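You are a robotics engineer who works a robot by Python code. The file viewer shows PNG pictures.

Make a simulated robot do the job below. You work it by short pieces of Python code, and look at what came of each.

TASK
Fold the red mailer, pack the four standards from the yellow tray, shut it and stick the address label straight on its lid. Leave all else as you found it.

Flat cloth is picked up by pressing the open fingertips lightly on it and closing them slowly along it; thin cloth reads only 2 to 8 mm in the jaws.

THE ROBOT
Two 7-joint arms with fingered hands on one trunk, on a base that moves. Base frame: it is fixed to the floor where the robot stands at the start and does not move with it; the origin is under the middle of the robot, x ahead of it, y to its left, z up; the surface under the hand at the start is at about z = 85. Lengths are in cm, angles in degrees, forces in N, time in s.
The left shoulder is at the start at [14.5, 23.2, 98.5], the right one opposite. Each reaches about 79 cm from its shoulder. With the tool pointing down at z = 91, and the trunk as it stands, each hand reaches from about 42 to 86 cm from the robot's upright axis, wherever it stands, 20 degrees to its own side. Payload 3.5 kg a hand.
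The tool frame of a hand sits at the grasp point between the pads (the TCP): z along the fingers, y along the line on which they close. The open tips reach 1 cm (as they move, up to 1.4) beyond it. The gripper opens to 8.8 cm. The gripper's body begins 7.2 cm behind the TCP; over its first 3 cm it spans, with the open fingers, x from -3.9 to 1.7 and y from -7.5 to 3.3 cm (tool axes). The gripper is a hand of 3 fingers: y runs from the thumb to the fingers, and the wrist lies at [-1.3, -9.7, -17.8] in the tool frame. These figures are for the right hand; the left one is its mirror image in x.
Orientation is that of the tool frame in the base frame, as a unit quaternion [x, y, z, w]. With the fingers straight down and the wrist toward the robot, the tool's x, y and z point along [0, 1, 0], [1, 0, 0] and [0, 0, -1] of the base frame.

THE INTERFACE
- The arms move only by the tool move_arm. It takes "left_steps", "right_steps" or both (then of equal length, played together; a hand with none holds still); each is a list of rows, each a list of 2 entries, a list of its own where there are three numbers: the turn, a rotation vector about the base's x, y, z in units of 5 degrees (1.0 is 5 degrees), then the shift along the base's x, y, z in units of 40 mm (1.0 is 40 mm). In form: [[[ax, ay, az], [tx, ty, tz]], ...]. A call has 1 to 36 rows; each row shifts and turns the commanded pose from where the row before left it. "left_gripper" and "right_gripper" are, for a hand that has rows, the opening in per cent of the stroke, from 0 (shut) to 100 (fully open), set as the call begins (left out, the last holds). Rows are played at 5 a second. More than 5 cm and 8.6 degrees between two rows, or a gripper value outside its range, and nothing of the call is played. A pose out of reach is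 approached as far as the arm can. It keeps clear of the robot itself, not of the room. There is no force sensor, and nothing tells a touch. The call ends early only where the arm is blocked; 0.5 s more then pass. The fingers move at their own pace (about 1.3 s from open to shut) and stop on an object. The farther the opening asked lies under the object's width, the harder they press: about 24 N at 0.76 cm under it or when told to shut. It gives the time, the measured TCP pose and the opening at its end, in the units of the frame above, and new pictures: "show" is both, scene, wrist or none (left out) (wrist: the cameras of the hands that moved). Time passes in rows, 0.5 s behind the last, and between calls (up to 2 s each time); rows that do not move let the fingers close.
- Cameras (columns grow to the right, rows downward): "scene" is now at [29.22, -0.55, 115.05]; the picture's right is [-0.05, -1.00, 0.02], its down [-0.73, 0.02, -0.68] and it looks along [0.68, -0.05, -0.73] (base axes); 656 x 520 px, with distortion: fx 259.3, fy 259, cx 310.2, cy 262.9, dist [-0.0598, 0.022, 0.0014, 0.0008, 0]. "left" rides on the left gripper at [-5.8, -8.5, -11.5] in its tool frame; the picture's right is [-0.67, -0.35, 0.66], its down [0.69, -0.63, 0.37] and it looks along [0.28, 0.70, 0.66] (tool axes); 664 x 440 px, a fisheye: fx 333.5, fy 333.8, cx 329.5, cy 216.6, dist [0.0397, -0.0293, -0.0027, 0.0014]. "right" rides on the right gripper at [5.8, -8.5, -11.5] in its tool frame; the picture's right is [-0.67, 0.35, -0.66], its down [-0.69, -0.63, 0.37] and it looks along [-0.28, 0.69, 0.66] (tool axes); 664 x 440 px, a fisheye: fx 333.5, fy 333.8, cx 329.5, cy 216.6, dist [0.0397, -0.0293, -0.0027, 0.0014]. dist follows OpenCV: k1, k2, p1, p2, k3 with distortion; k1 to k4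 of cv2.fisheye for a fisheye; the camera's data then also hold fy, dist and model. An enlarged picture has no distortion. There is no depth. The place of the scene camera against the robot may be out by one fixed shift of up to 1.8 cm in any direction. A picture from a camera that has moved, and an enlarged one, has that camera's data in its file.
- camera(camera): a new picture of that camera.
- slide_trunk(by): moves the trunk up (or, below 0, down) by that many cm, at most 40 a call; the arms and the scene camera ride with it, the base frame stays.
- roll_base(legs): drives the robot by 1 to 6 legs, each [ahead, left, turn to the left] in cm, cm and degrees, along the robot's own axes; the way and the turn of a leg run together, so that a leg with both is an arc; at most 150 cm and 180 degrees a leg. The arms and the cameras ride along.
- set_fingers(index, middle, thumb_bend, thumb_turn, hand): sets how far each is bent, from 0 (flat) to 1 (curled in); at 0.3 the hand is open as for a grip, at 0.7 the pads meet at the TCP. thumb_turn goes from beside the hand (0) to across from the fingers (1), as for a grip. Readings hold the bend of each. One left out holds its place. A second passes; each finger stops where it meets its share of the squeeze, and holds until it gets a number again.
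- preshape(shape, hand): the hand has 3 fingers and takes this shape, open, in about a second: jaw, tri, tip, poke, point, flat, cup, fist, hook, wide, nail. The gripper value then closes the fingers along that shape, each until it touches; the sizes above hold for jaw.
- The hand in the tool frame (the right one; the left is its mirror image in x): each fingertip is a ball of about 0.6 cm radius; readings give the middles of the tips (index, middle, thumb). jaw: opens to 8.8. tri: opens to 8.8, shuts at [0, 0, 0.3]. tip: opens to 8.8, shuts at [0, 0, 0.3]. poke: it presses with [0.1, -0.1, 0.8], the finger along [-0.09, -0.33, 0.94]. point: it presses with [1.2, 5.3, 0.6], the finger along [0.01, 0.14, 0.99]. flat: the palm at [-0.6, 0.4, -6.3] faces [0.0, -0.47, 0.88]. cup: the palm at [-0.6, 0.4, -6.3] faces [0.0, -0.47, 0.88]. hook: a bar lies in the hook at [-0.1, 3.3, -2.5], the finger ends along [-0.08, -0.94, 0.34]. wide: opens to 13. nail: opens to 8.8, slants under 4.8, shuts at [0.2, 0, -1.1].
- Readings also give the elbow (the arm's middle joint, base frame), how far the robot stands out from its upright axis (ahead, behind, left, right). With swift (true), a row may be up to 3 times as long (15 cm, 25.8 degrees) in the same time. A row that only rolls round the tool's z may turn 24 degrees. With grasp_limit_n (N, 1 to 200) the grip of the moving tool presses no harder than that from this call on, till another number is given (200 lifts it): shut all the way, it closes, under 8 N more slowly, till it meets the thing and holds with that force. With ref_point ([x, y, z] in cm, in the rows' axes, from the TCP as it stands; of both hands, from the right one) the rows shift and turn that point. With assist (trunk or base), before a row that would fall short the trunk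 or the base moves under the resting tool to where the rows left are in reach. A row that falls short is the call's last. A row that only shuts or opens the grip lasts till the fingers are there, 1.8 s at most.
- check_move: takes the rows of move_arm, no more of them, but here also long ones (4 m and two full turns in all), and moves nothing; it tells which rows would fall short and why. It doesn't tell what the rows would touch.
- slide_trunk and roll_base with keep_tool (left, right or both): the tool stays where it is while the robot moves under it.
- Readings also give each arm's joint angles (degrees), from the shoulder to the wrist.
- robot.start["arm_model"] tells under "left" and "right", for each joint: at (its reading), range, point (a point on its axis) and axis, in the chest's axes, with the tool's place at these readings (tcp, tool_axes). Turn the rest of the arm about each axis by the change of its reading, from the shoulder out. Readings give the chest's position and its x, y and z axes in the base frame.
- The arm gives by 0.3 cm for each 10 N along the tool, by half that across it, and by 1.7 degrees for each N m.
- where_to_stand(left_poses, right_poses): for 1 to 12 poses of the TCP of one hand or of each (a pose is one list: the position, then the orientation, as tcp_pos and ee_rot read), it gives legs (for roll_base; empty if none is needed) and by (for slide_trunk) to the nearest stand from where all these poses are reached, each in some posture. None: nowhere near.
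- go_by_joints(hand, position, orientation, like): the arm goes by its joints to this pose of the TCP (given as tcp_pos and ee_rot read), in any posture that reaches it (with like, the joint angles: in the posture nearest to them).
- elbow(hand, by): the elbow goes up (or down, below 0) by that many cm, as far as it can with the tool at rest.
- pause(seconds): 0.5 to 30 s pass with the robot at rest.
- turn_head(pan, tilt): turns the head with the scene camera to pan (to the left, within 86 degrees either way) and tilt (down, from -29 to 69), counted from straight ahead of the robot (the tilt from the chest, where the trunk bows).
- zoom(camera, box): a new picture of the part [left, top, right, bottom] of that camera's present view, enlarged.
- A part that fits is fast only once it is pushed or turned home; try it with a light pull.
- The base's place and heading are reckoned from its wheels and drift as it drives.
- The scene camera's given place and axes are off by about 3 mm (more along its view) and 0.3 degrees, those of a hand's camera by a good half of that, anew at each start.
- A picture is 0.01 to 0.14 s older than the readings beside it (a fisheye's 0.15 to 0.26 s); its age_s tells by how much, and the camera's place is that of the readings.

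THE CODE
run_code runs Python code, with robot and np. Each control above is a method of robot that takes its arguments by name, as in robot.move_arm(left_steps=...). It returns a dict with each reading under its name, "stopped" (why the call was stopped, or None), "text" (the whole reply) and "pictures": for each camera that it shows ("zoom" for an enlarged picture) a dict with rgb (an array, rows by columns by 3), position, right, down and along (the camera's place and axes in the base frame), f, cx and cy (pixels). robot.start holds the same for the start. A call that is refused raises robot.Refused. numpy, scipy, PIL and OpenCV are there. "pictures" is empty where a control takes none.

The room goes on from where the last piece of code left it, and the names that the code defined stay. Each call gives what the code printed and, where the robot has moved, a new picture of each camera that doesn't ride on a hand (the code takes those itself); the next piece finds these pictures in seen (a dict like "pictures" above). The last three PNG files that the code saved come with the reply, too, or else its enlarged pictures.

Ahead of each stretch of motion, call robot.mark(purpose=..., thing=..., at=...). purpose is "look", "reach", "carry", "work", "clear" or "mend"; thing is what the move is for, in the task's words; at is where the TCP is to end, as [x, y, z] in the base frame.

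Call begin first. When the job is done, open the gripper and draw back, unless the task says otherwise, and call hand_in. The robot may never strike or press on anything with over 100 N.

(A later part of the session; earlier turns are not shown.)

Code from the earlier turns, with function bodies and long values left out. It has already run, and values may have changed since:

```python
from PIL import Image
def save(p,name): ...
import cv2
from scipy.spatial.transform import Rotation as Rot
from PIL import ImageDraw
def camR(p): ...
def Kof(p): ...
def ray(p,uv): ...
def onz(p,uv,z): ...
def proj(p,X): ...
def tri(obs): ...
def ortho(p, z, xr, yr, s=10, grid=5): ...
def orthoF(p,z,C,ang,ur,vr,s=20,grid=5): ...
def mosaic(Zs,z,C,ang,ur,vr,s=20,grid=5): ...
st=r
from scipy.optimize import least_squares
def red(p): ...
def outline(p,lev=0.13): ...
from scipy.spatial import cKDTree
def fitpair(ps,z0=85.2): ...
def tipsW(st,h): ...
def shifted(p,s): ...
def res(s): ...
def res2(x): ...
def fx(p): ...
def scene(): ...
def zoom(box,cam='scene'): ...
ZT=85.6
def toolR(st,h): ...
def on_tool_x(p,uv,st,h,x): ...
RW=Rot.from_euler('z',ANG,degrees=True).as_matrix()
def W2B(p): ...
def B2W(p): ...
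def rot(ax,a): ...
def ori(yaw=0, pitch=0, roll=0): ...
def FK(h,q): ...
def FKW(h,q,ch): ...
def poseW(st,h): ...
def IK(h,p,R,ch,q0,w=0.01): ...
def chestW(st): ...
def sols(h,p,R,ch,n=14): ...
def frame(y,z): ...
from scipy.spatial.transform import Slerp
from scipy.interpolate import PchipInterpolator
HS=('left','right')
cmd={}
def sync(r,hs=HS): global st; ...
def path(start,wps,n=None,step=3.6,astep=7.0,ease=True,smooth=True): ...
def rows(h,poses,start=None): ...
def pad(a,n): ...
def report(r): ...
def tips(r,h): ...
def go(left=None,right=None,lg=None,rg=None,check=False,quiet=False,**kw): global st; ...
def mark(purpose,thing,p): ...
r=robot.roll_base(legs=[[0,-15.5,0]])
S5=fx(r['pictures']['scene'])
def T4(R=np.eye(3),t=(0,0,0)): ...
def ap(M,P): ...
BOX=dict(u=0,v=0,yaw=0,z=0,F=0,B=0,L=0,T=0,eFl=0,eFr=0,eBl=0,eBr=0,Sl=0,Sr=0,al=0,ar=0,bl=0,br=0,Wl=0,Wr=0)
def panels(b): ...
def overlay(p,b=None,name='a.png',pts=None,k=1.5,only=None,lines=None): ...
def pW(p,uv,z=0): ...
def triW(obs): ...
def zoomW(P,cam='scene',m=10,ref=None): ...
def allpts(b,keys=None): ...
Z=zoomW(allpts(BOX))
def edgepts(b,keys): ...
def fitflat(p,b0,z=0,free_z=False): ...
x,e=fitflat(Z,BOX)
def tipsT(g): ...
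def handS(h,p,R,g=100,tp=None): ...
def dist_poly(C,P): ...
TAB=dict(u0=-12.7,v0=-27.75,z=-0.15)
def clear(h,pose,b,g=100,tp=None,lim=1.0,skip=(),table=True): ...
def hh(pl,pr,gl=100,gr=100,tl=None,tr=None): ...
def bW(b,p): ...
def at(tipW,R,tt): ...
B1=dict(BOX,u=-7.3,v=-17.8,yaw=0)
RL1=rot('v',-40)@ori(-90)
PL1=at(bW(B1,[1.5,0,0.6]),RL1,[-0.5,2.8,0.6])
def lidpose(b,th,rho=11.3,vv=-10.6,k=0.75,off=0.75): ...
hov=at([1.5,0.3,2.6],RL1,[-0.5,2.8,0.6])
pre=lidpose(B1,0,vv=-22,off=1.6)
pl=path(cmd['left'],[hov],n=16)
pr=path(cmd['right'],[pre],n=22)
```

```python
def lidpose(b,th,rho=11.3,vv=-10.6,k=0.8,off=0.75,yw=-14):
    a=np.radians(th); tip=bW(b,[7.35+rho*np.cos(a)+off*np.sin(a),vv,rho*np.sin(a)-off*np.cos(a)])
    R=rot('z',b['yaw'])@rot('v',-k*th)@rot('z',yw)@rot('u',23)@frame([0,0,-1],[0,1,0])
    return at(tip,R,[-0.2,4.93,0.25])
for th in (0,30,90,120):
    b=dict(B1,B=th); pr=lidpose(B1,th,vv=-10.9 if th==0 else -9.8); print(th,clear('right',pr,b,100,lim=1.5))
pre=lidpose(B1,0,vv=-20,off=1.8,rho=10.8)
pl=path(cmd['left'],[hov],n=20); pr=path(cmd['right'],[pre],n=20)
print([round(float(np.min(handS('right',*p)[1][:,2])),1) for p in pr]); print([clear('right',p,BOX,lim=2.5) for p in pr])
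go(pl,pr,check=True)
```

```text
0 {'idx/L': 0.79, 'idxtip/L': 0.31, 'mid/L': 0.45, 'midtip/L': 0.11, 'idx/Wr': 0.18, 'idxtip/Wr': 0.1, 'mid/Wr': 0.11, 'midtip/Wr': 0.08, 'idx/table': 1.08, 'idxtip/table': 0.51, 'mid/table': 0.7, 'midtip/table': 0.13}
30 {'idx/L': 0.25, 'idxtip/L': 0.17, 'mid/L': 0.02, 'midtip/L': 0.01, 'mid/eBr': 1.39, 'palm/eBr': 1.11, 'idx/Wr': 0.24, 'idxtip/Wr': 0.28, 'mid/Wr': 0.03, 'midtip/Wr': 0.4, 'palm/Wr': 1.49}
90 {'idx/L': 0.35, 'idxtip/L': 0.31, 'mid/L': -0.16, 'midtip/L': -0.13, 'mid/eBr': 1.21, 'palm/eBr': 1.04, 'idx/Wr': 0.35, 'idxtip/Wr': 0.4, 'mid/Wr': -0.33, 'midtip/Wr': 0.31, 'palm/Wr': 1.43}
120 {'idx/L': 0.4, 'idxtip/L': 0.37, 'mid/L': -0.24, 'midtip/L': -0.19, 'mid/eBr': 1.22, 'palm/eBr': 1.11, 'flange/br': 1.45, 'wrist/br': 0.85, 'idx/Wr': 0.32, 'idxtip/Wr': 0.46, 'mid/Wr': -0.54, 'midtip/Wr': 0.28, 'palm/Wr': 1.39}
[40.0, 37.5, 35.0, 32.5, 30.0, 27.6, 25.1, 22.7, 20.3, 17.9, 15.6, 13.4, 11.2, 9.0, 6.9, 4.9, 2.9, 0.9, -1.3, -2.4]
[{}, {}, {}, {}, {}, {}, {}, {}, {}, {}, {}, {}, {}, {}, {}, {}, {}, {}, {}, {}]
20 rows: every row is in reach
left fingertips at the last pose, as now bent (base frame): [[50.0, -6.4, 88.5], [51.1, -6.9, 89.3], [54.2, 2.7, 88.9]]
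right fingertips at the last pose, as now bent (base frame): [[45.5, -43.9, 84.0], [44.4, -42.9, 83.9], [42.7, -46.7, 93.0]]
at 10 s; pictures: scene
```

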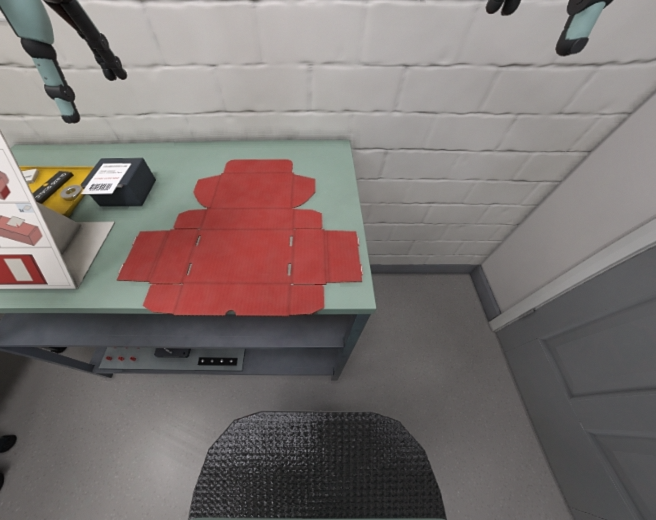

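```python
RL1=rot('u',-3.5)@rot('v',-40)@ori(-90)
print((tipsT(50)*[-1,1,1])@RL1.T)
hov=at([1.5,0.3,2.4],RL1,[-0.5,2.8,0.6])
pl=path(cmd['left'],[hov],n=18); pr=path(cmd['right'],[pre],n=18)
mark('reach','red mailer',hov[0])
r=go(pl,pr,lg=50,show='wrist')
L2=r['pictures']['left']; R2=r['pictures']['right']
overlay(L2,BOX,'a.png',tips(r,'left')); overlay(R2,BOX,'b.png',tips(r,'right'))
print(r['left_fingertips'])
```

```text
[[ 0.   -2.82 -0.61]
 [ 1.11 -2.76  0.25]
 [ 0.35  2.81 -0.59]]
left tcp [1.45 3.31 3.19] err [-0.05  0.16  0.18] aerr [0.  0.2 0.2] gap 4.31 bend [0.5, 0.5, 0.5, 1.0] elbow [-27.  34.  27.] q [ 59.  77. -70. 117.  73. -19. -36.]
    tips [[1.26, 0.49, 2.82], [2.48, 0.49, 3.64], [1.56, 6.19, 2.9]]
right tcp [ 10.32 -39.9    2.89] err [-0.2   0.04  0.25] aerr [-0.2  0.1 -0.1] gap 8.74 bend [0.3, 0.3, 0.3, 0.97] elbow [-22. -59.  17.] q [  52.   52.  -57.   50.  -41.   79. -132.]
    tips [[11.36, -37.99, -1.55], [9.93, -37.57, -1.6], [9.87, -41.68, 7.57]]
t 14.3 chest [-47.85 -16.05  29.24]
[[-0.49, 2.79, 0.29], [0.97, 2.84, 0.44], [0.02, -2.9, 0.17]]
at 14 s; pictures: scene, a.png, b.png
```

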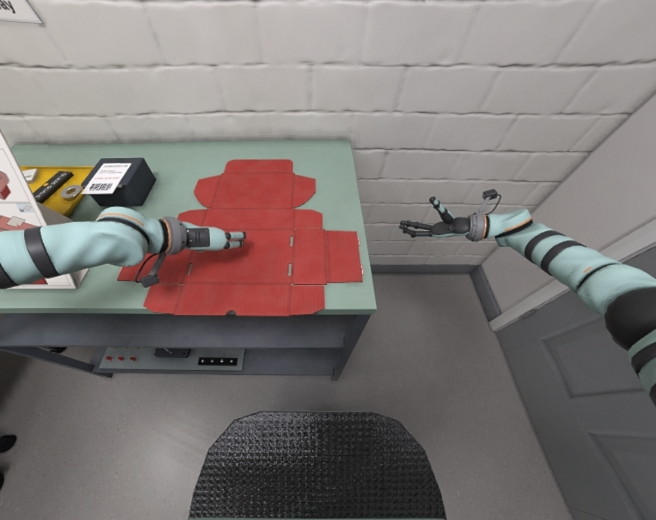

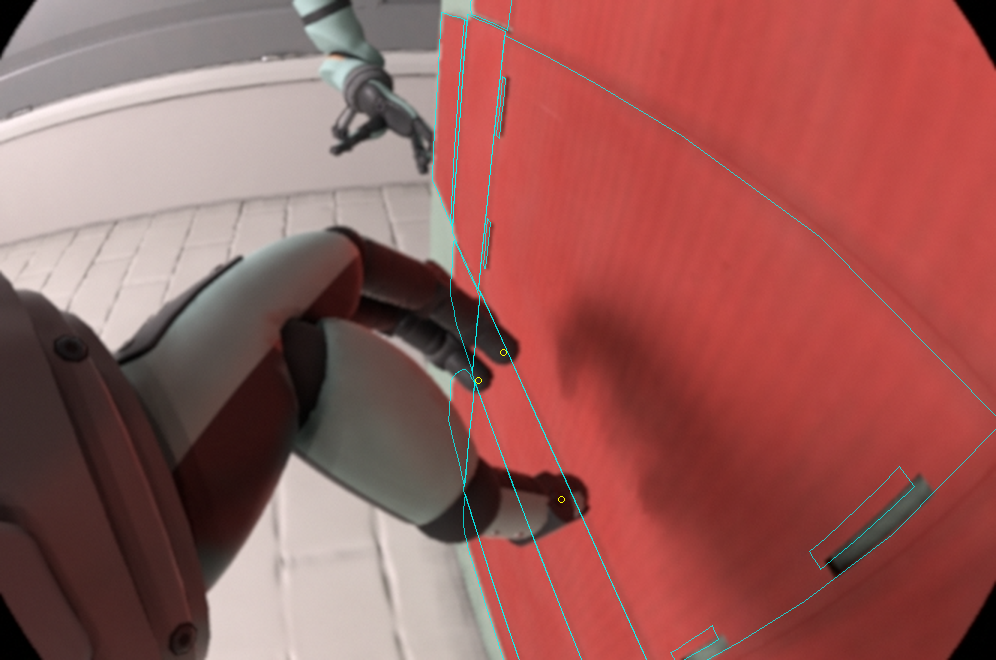

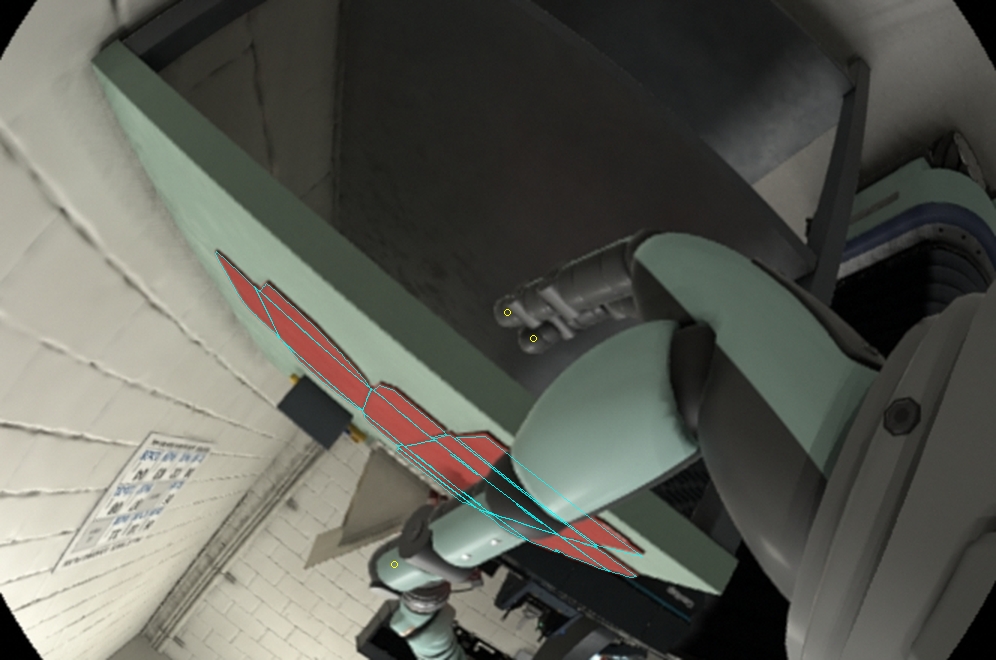

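```python
def mv(pose,d): return (pose[0]+np.array(d,float),pose[1])
tgt=mv(cmd['left'],[0.1,-0.1,-2.7])
mark('work','red mailer',tgt[0])
r=go(path(cmd['left'],[tgt],n=4),show='wrist')
overlay(r['pictures']['left'],BOX,'a.png',tips(r,'left')); print(r['left_fingertips'])
```

```text
left tcp [1.46 3.15 0.76] err [-0.14  0.11  0.45] aerr [ 0.  -0.   0.3] gap 4.32 bend [0.5, 0.5, 0.5, 1.0] elbow [-27.  34.  25.] q [ 56.  74. -70. 114.  69. -18. -36.]
    tips [[1.31, 0.33, 0.45], [2.5, 0.34, 1.22], [1.68, 6.09, 0.54]]
right tcp [ 10.38 -39.93   2.81] err [-0.14  0.01  0.17] aerr [-0.  0. -0.] gap 8.74 bend [0.3, 0.3, 0.3, 0.97] elbow [-22. -59.  17.] q [  52.   52.  -57.   49.  -41.   80. -132.]
    tips [[11.42, -38.01, -1.63], [9.99, -37.59, -1.67], [9.92, -41.72, 7.48]]
t 15.5 chest [-47.78 -15.98  29.29]
[[-0.43, 2.79, 0.26], [0.97, 2.84, 0.44], [0.15, -2.95, 0.18]]
at 15 s; pictures: scene, a.png
```

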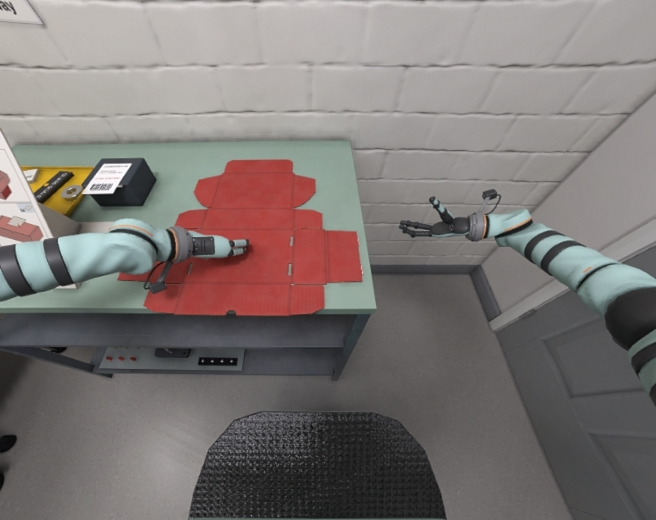

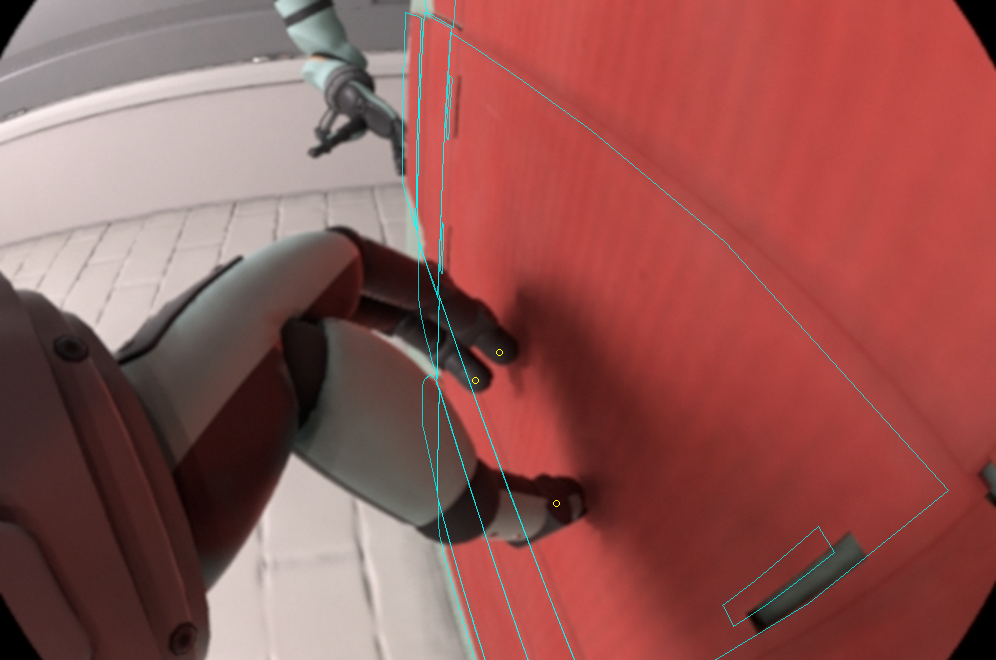

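```python
r=robot.camera(camera='left'); print(r.keys()); print(r['text'][:900])
L3=r['pictures']['left']; print(B2W(L3['position']))
overlay(L3,BOX,'a.png',tips(st,'left'))
```

```text
dict_keys(['stopped', 'text', 'taken', 'pictures'])
taken
[-10.52  11.86   5.32]
at 15 s; pictures: a.png
```

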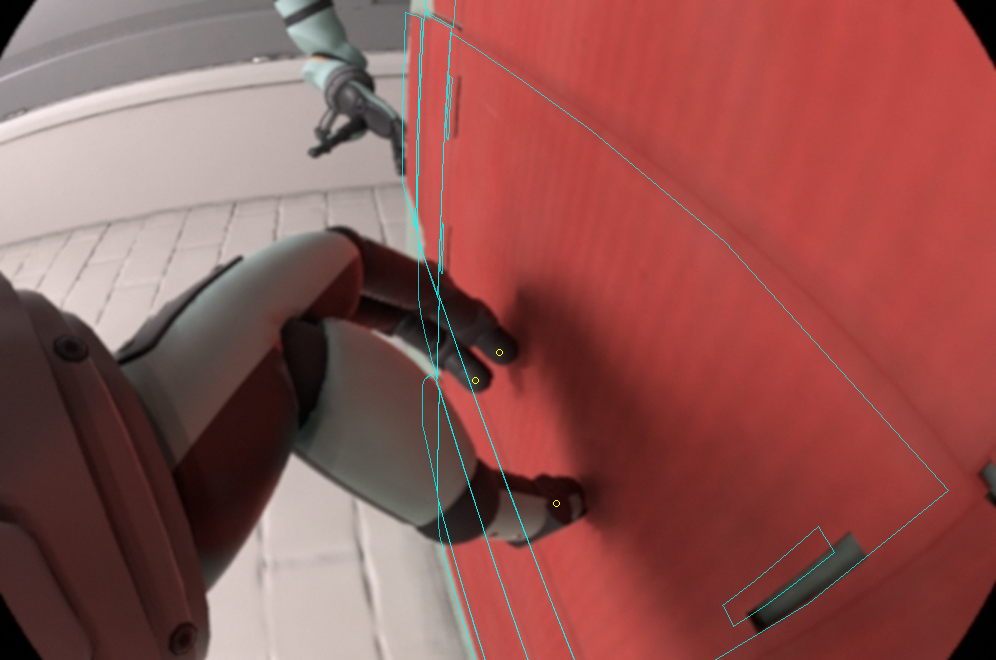

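```python
p0=mv(cmd['left'],[0,0,-0.2]); tgt=mv(p0,[-7.3,-18.1,0])
pl=[p0]+path(p0,[tgt],n=10)
mark('carry','red mailer',tgt[0])
r=go(pl,show='none'); print(r['left_fingertips'])
Z=zoomW(allpts(B1)); overlay(Z,B1,'a.png',np.vstack([tips(r,'left'),tips(r,'right')]))
```

```text
left tcp [ -5.74 -14.7    0.87] err [-0.03  0.36  0.76] aerr [ 0.1 -0.1  0.3] gap 4.34 bend [0.49, 0.5, 0.5, 1.0] elbow [-23.  23.  12.] q [ 46.  42. -59. 125.  40. -61.   3.]
    tips [[-5.89, -17.49, 0.41], [-4.7, -17.52, 1.33], [-5.64, -11.83, 0.57]]
right tcp [ 10.28 -39.89   2.99] err [-0.24  0.06  0.35] aerr [-0.1  0.   0.2] gap 8.74 bend [0.3, 0.3, 0.3, 0.97] elbow [-22. -58.  17.] q [  52.   52.  -57.   49.  -41.   80. -132.]
    tips [[11.32, -37.97, -1.45], [9.89, -37.55, -1.5], [9.84, -41.67, 7.66]]
t 18.1 chest [-47.87 -15.92  29.23]
[[-0.53, 2.75, 0.37], [0.97, 2.84, 0.44], [0.0, -2.88, 0.17]]
at 18 s; pictures: scene, a.png
```

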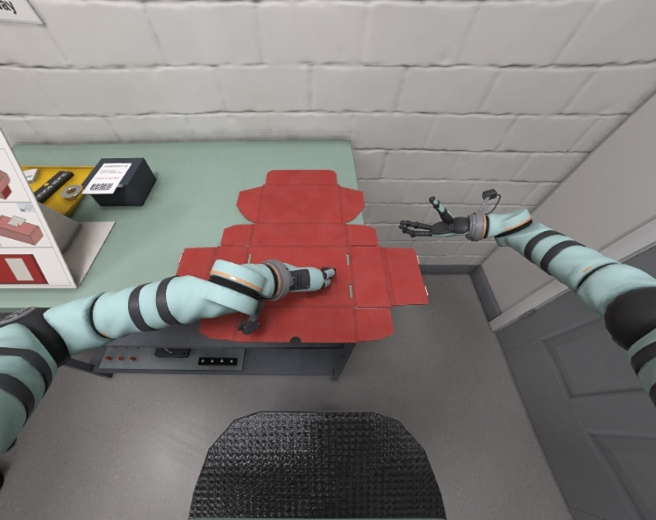

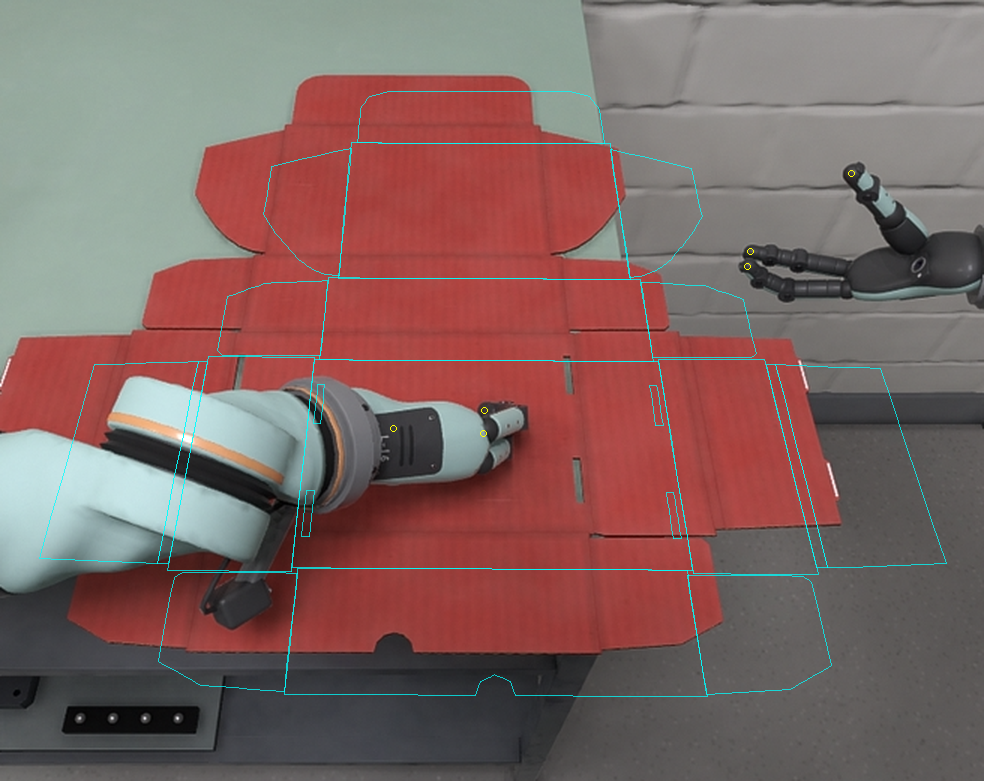

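```python
x,e=fitflat(Z,dict(BOX,u=-5.2,v=-12.2)); print(x,e); BOX.update(u=x[0],v=x[1],yaw=x[2]); overlay(Z,BOX,'a.png')
L3=robot.camera(camera='left')['pictures']['left']; overlay(L3,BOX,'b.png',tips(st,'left'))
R3=robot.camera(camera='right')['pictures']['right']; overlay(R3,BOX,'c.png',tips(st,'right'))
```

```text
[ -5.07 -12.35   0.26   0.  ] 0.07931812008866819
at 18 s; pictures: a.png, b.png, c.png
```

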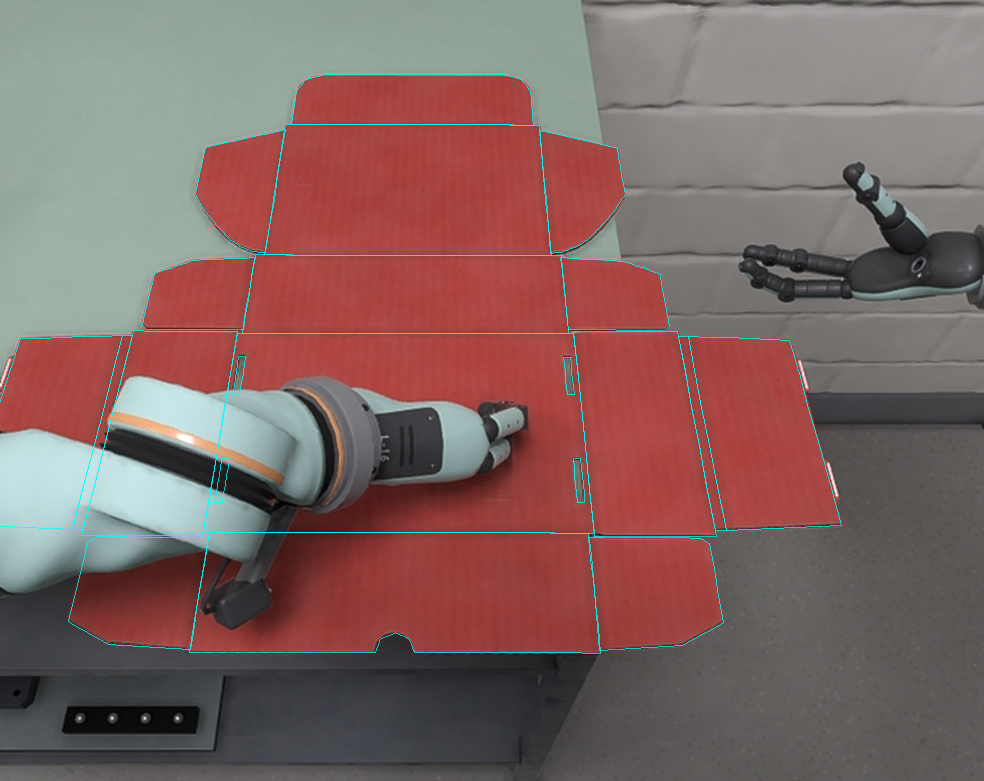

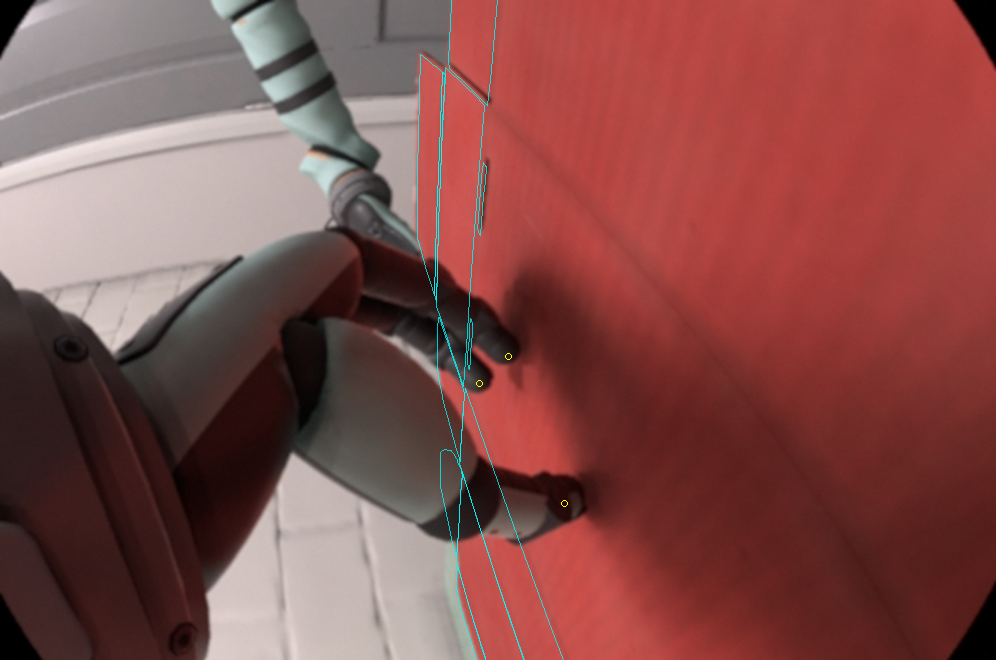

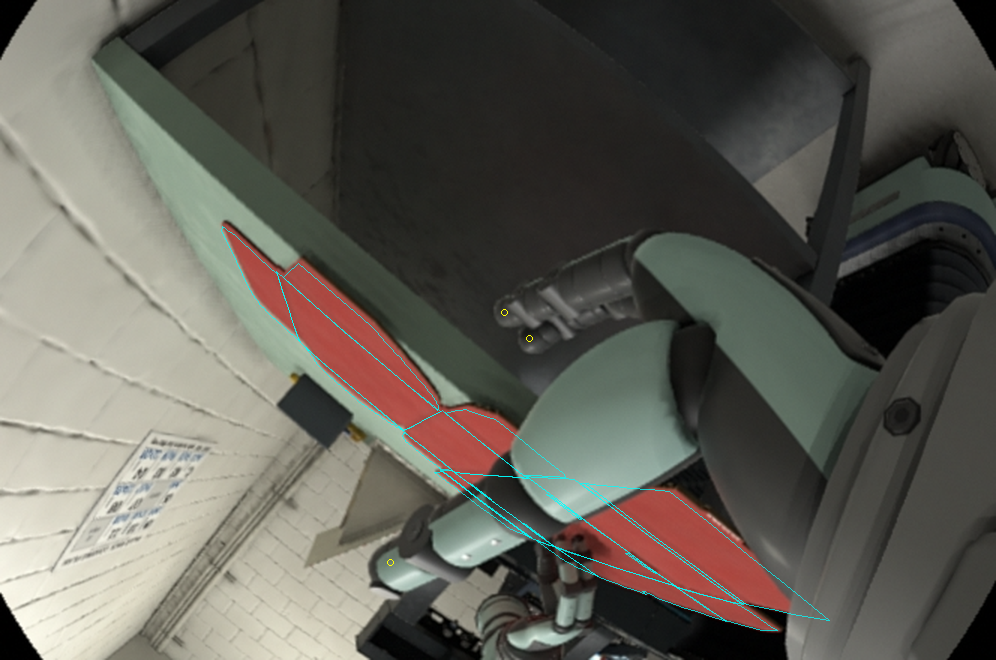

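```python
p0=mv(cmd['left'],[0,0,-0.4]); tgt=mv(p0,[-2.2,-5.6,0])
pl=[p0,p0]+path(p0,[tgt],n=6)
mark('carry','red mailer',tgt[0])
r=go(pl,show='none'); print(r['left_fingertips'])
Z=zoomW(allpts(B1)); x,e=fitflat(Z,dict(BOX,u=-7,v=-17.3)); print(x,e); BOX.update(u=x[0],v=x[1],yaw=x[2]); overlay(Z,BOX,'a.png',np.vstack([tips(r,'left'),tips(r,'right')]))
```

```text
left tcp [ -7.82 -20.26   0.55] err [0.08 0.4  0.84] aerr [-0.4 -0.3  0.7] gap 3.84 bend [0.6, 0.52, 0.53, 1.0] elbow [-23.  18.   9.] q [ 46.  30. -61. 122.  35. -70.   8.]
    tips [[-7.84, -22.09, 0.41], [-6.87, -22.86, 1.12], [-7.38, -17.57, 0.44]]
right tcp [ 10.28 -39.85   3.  ] err [-0.24  0.09  0.36] aerr [-0.1  0.   0.2] gap 8.74 bend [0.3, 0.3, 0.3, 0.97] elbow [-22. -58.  17.] q [  52.   52.  -57.   49.  -41.   80. -132.]
    tips [[11.32, -37.94, -1.44], [9.88, -37.52, -1.49], [9.83, -41.64, 7.67]]
t 20.2 chest [-47.88 -15.88  29.23]
[[-0.2, 1.82, 0.18], [0.95, 2.64, 0.3], [0.41, -2.69, 0.25]]
[ -5.96 -13.8    0.47   0.  ] 0.08762840801541834
at 20 s; pictures: scene, a.png
```

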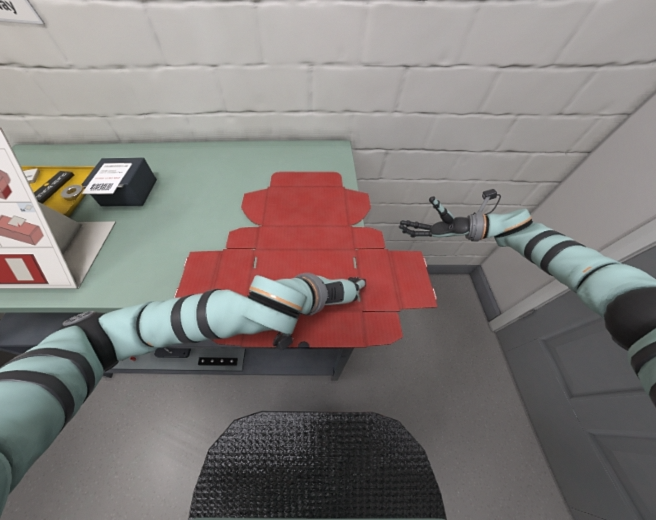

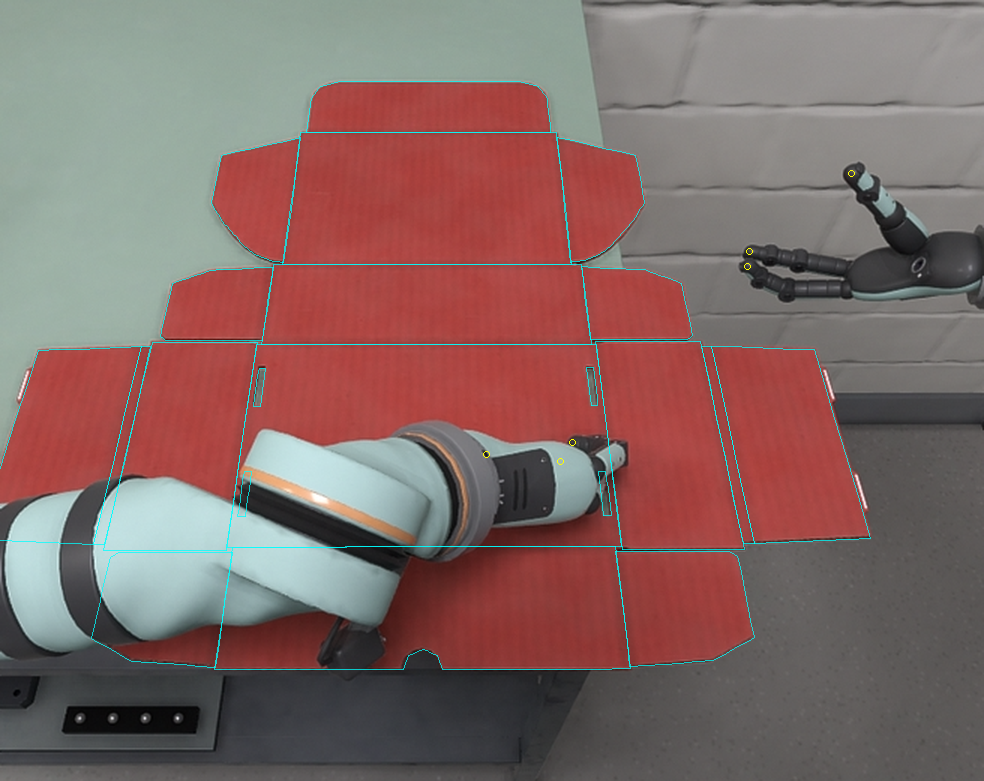

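```python
BOX['z']=-0.12; TAB['z']=-0.28
hold=at(bW(BOX,[1.5,0.0,0.0]),RL1,[-0.49,2.79,0.29]); hold=(np.r_[hold[0][:2],0.12],RL1)
print(hold[0],cmd['left'][0])
c=cmd['left']
pl=path(c,[mv(c,[0.3,0.8,2.0]),mv(hold,[-0.3,-0.8,1.8]),hold],n=8)
under=lidpose(BOX,0,rho=13.0,vv=-15.1,off=1.5)
pr=path(cmd['right'],[under],n=8)
print(clear('right',under,BOX,lim=1.5))
go(pl,pr,check=True)
def lidarc(b,ths):
    return [lidpose(b,th,rho=np.interp(th,[0,10,60,110],[13,13,11,10.3]),vv=np.interp(th,[0,6,30,60],[-15.1,-15.0,-10.5,-9.7]),off=0.85) for th in ths]
ths=[0,4,9,16,24,32,40,48,56,64,72,80,88,96,103,108,111]
arc=lidarc(BOX,ths)
for th,p in zip(ths,arc):
    b=dict(BOX,B=th); print(th,{k:v for k,v in clear('right',p,b,lim=1.0).items() if not (k[:3] in('idx','mid') and k[-2:] in ('/L','Wr'))},clear('left',hold,b,50,skip=('base',),table=False,lim=1.5),hh(hold,p,50,100)[0])
print(robot.check_move(right_steps=rows('right',pr+arc))['text'])
```

```text
[ -4.27 -10.97   0.12] [ -7.9  -20.66  -0.29]
{'idx/Wr': 0.93, 'idxtip/Wr': 0.85, 'mid/Wr': 0.86, 'midtip/Wr': 0.83, 'idx/table': 1.11, 'idxtip/table': 0.54, 'mid/table': 0.74, 'midtip/table': 0.17}
8 rows: every row is in reach
left fingertips at the last pose, as now bent (base frame): [[40.7, -14.4, 85.7], [41.2, -15.4, 86.4], [42.9, -10.4, 85.8]]
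right fingertips at the last pose, as now bent (base frame): [[52.2, -37.0, 84.2], [51.2, -36.0, 84.1], [49.5, -39.9, 93.2]]
0 {'idxtip/table': 0.54, 'mid/table': 0.74, 'midtip/table': 0.17} {} 21.4
4 {'idxtip/table': 0.5, 'mid/table': 0.68, 'midtip/table': 0.13} {} 21.3
9 {'idxtip/table': 0.9, 'mid/table': 0.77, 'midtip/table': 0.68} {} 20.9
16 {} {} 19.8
24 {} {} 18.5
32 {} {} 17.4
40 {} {} 16.8
48 {} {} 16.1
56 {'palm/eBr': 0.95} {} 15.4
64 {'mid/eBr': 0.96, 'palm/eBr': 0.71} {} 14.8
72 {'mid/eBr': 0.83, 'palm/eBr': 0.6} {} 14.2
80 {'mid/eBr': 0.7, 'palm/eBr': 0.49} {} 13.5
88 {'mid/eBr': 0.58, 'palm/eBr': 0.39} {} 12.8
96 {'mid/eBr': 0.46, 'palm/eBr': 0.3} {} 12.0
103 {'mid/eBr': 0.35, 'palm/eBr': 0.22} {} 11.3
108 {'mid/eBr': 0.28, 'palm/eBr': 0.16} {} 10.9
111 {'mid/eBr': 0.25, 'palm/eBr': 0.14} {} 10.6
right hand would fall short: row 23, 24, 25 (row 23: joint 7 at its end (1 is at the shoulder); short by 1.3 cm and 5.0 degrees; another posture of the arm reaches the last pose; with assist the robot looks for a place from which the rows are in reach)
right fingertips at the last pose, as now bent (base frame): [[39.0, -25.7, 96.2], [39.2, -25.3, 94.9], [29.2, -25.6, 95.0]]
at 20 s; pictures: scene
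```

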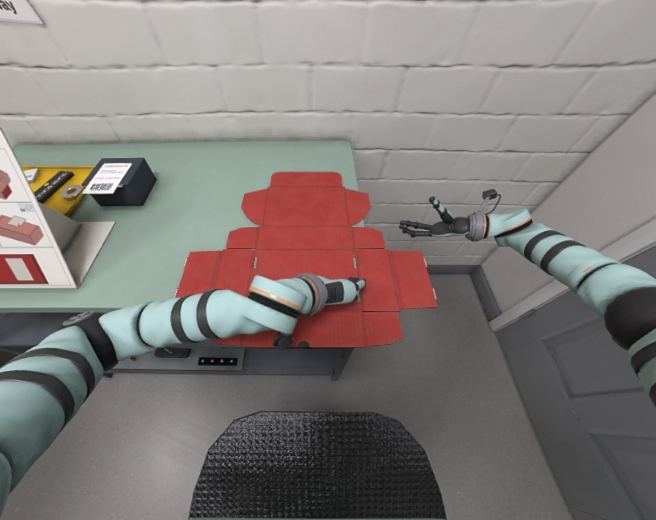

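```python
def follow(h,poses,q0=None,show=False):
    ch=chestW(st); q=np.array(q0 if q0 is not None else st[h+'_joint angles'],float); out=[]
    off=poseW(st,h)[0]-FKW(h,st[h+'_joint angles'],ch)[0]
    for p,R in poses:
        q,e=IK(h,np.array(p)-off,R,ch,q,w=0.05); out.append((q,e))
        if show: print(q.round(),round(e,2),FKW(h,q,ch)[2][3].round())
    return out
def lidpose(b,th,rho=11.3,vv=-10.6,lag=0,off=0.75,yw=-14,tilt=5):
    a=np.radians(th); tip=bW(b,[7.35+rho*np.cos(a)+off*np.sin(a),vv,rho*np.sin(a)-off*np.cos(a)])
    R=rot('z',b['yaw'])@rot('v',-th)@rot('z',yw)@rot('u',tilt)@rot('v',lag)@rot('u',18)@frame([0,0,-1],[0,1,0])
    return at(tip,R,[-0.2,4.93,0.25])
for lagE,ywE in ((22,-14),(45,-14),(22,10),(35,15),(45,25),(20,30)):
    arc=[lidpose(BOX,th,rho=np.interp(th,[0,10,60,110],[13,13,11,10.3]),vv=np.interp(th,[0,6,30,60],[-15.1,-15.0,-10.5,-9.7]),off=0.85,lag=lagE*th/111,yw=np.interp(th,[0,20,111],[-14,-14,ywE])) for th in ths]
    o=follow('right',pr+arc); print(lagE,ywE,o[-1][0].round(),round(o[-1][1],2),clear('right',arc[-1],dict(BOX,B=111),lim=0.9))
    print('   ',robot.check_move(right_steps=rows('right',pr+arc))['text'].split('\n')[0])
```

```text
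22 -14 [  16.   24.   -5.  104.  -90.   70. -170.] 4.33 {'idx/L': 0.55, 'idxtip/L': 0.46, 'mid/L': -0.07, 'midtip/L': -0.08, 'mid/eBr': 0.65, 'palm/eBr': 0.47, 'idx/Wr': 0.55, 'idxtip/Wr': 0.6, 'mid/Wr': -0.05, 'midtip/Wr': 0.39}
    right hand would fall short: row 22, 23, 24, 25 (row 22: joint 7 at its end (1 is at the shoulder); short by 0.5 cm and 2.0 degrees; another posture of the arm reaches the last pose; with assist the robot looks for a place from which the rows are in reach)
45 -14 [  25.   43.  -24.   96.  -59.   62. -170.] 0.0 {'idx/L': 0.77, 'idxtip/L': 0.69, 'mid/L': -0.31, 'midtip/L': -0.32, 'mid/eBr': 0.69, 'palm/eBr': 0.7, 'idx/Wr': 0.77, 'idxtip/Wr': 0.83, 'mid/Wr': -0.3, 'midtip/Wr': 0.23}
    every row is in reach
22 10 [  30.   60.  -36.  112.  -61.   33. -170.] 0.0 {'idx/L': 0.55, 'idxtip/L': 0.46, 'mid/L': -0.07, 'midtip/L': -0.08, 'idx/Wr': 0.57, 'idxtip/Wr': 0.74, 'mid/Wr': -0.07, 'midtip/Wr': 0.18, 'palm/Wr': 0.55}
    every row is in reach
35 15 [  44.   71.  -52.  118.  -64.   22. -141.] 0.0 {'idx/L': 0.68, 'idxtip/L': 0.59, 'mid/L': -0.21, 'midtip/L': -0.22, 'idx/Wr': 0.71, 'idxtip/Wr': 0.87, 'mid/Wr': -0.21, 'midtip/Wr': 0.05, 'th/Wr': 0.66, 'palm/Wr': 0.36}
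    every row is in reach
45 25 [  63.   76.  -67.  125. -100.   23.  -88.] 0.01 {'idx/L': 0.77, 'idxtip/L': 0.69, 'mid/L': -0.31, 'midtip/L': -0.32, 'idx/Wr': 0.82, 'mid/Wr': -0.31, 'midtip/Wr': -0.06, 'th/Wr': -0.55, 'palm/Wr': -0.41}
    every row is in reach
20 30 [  51.   74.  -57.  125. -110.   22. -109.] 0.01 {'idx/L': 0.52, 'idxtip/L': 0.44, 'mid/L': -0.04, 'midtip/L': -0.06, 'idx/Wr': 0.61, 'idxtip/Wr': 0.86, 'mid/Wr': -0.04, 'midtip/Wr': 0.06, 'th/Wr': 0.26, 'palm/Wr': -0.55}
    every row is in reach
at 20 s; pictures: scene
```

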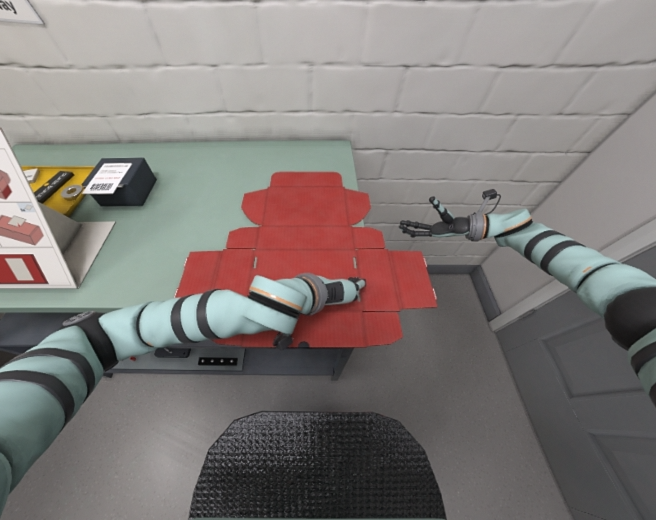

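```python
under=lidpose(BOX,0,rho=13.0,vv=-15.25,off=1.6,tilt=5)
pr=path(cmd['right'],[under],n=8)
mark('reach','red mailer',under[0])
r=go(pl,pr,show='none'); print(r['left_fingertips'])
Z=zoomW(allpts(BOX)); x,e=fitflat(Z,BOX,z=-.12); print(x,e); overlay(Z,BOX,'a.png',np.vstack([tips(r,'left'),tips(r,'right')]))
R3=robot.camera(camera='right')['pictures']['right']; overlay(R3,BOX,'b.png',tips(st,'right'))
```

```text
left tcp [ -4.61 -10.91   0.64] err [-0.35  0.07  0.52] aerr [-0.3 -0.1  0.4] gap 4.32 bend [0.5, 0.5, 0.51, 1.0] elbow [-25.  27.  14.] q [ 44.  49. -56. 125.  43. -54.  -3.]
    tips [[-4.74, -13.68, 0.33], [-3.65, -13.67, 1.11], [-4.27, -8.08, 0.42]]
right tcp [ 13.93 -31.     2.88] err [-0.27  0.03  0.16] aerr [ 0.  -0.   0.1] gap 8.74 bend [0.3, 0.3, 0.3, 0.97] elbow [-18. -53.  16.] q [  58.   41.  -58.   43.  -43.   73. -126.]
    tips [[14.96, -29.06, -1.55], [13.53, -28.65, -1.6], [13.49, -32.8, 7.55]]
t 22.3 chest [-47.84 -15.91  29.24]
[[-0.43, 2.75, 0.28], [0.91, 2.79, 0.39], [0.26, -2.83, 0.26]]
[ -5.92 -13.91   0.45  -0.12] 0.10614775940319196
at 22 s; pictures: scene, a.png, b.png
```

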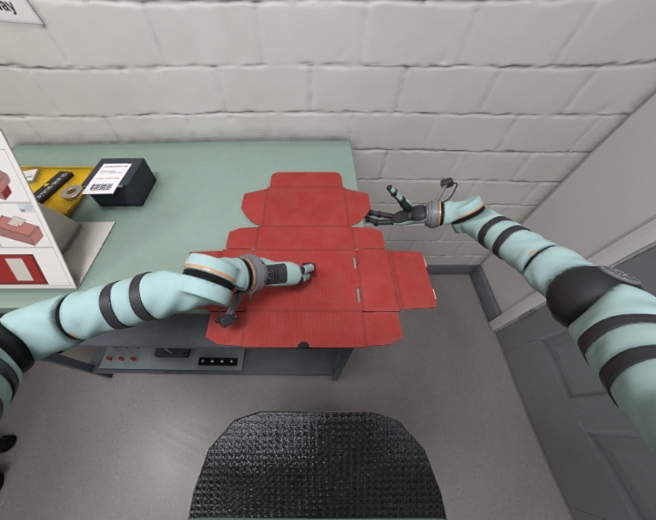

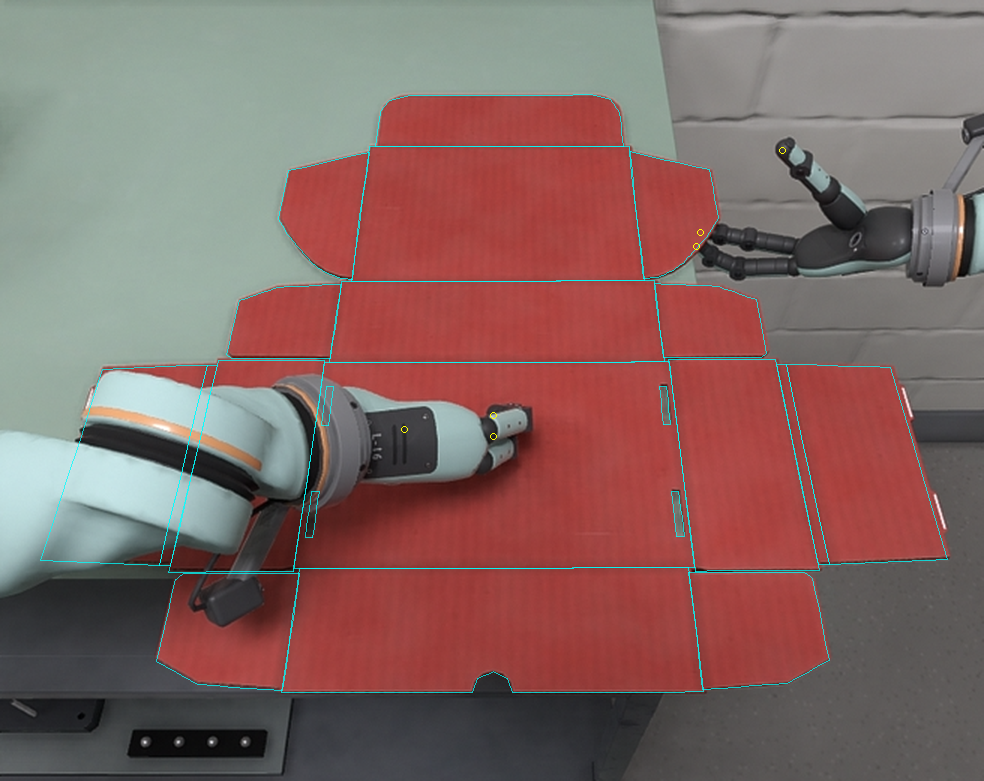

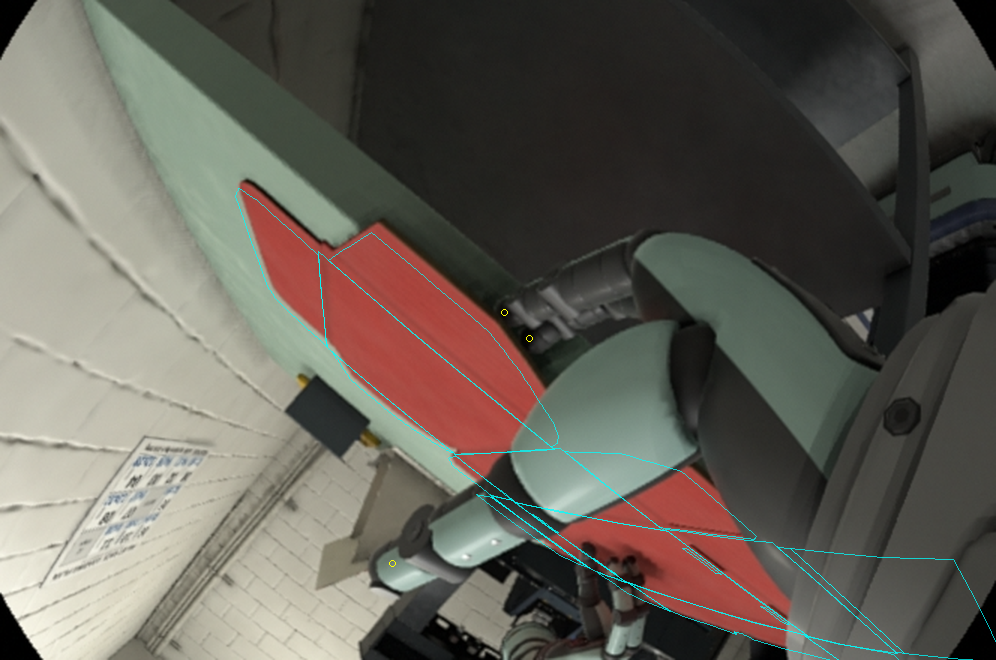

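```python
def lp(th): return lidpose(BOX,th,rho=np.interp(th,[0,10,60,110],[13,13,11,10.2]),vv=np.interp(th,[0,6,26,60],[-15.2,-15.1,-10.5,-9.6]),off=0.85,lag=30*th/111,yw=np.interp(th,[0,20,111],[-14,-14,12]))
a1=[lp(t) for t in (0,4,8,13,19,26,34,42,50,55)]
mark('work','red mailer back wall',lp(111)[0])
r=go(right=a1,show='wrist')
b=dict(BOX,B=55); Z=zoomW(allpts(b)); overlay(Z,b,'a.png',tips(r,'right'))
overlay(r['pictures']['right'],b,'b.png',tips(st,'right'))
```

```text
left tcp [ -4.36 -10.83   0.67] err [-0.09  0.14  0.55] aerr [-0.2 -0.2  0. ] gap 4.35 bend [0.5, 0.5, 0.5, 1.0] elbow [-25.  27.  14.] q [ 45.  50. -56. 125.  44. -54.  -3.]
    tips [[-4.49, -13.65, 0.2], [-3.42, -13.6, 1.14], [-4.21, -7.98, 0.41]]
right tcp [  5.66 -25.64  12.25] err [-0.18  0.03  0.25] aerr [-0.1 -0.3 -0.3] gap 8.71 bend [0.32, 0.3, 0.3, 0.97] elbow [-22. -58.  17.] q [  51.   52.  -47.   80.  -44.   54. -146.]
    tips [[8.77, -23.54, 9.59], [7.83, -23.25, 8.46], [2.58, -27.56, 15.72]]
t 24.8 chest [-47.74 -16.11  29.18]
at 25 s; pictures: scene, a.png, b.png
```

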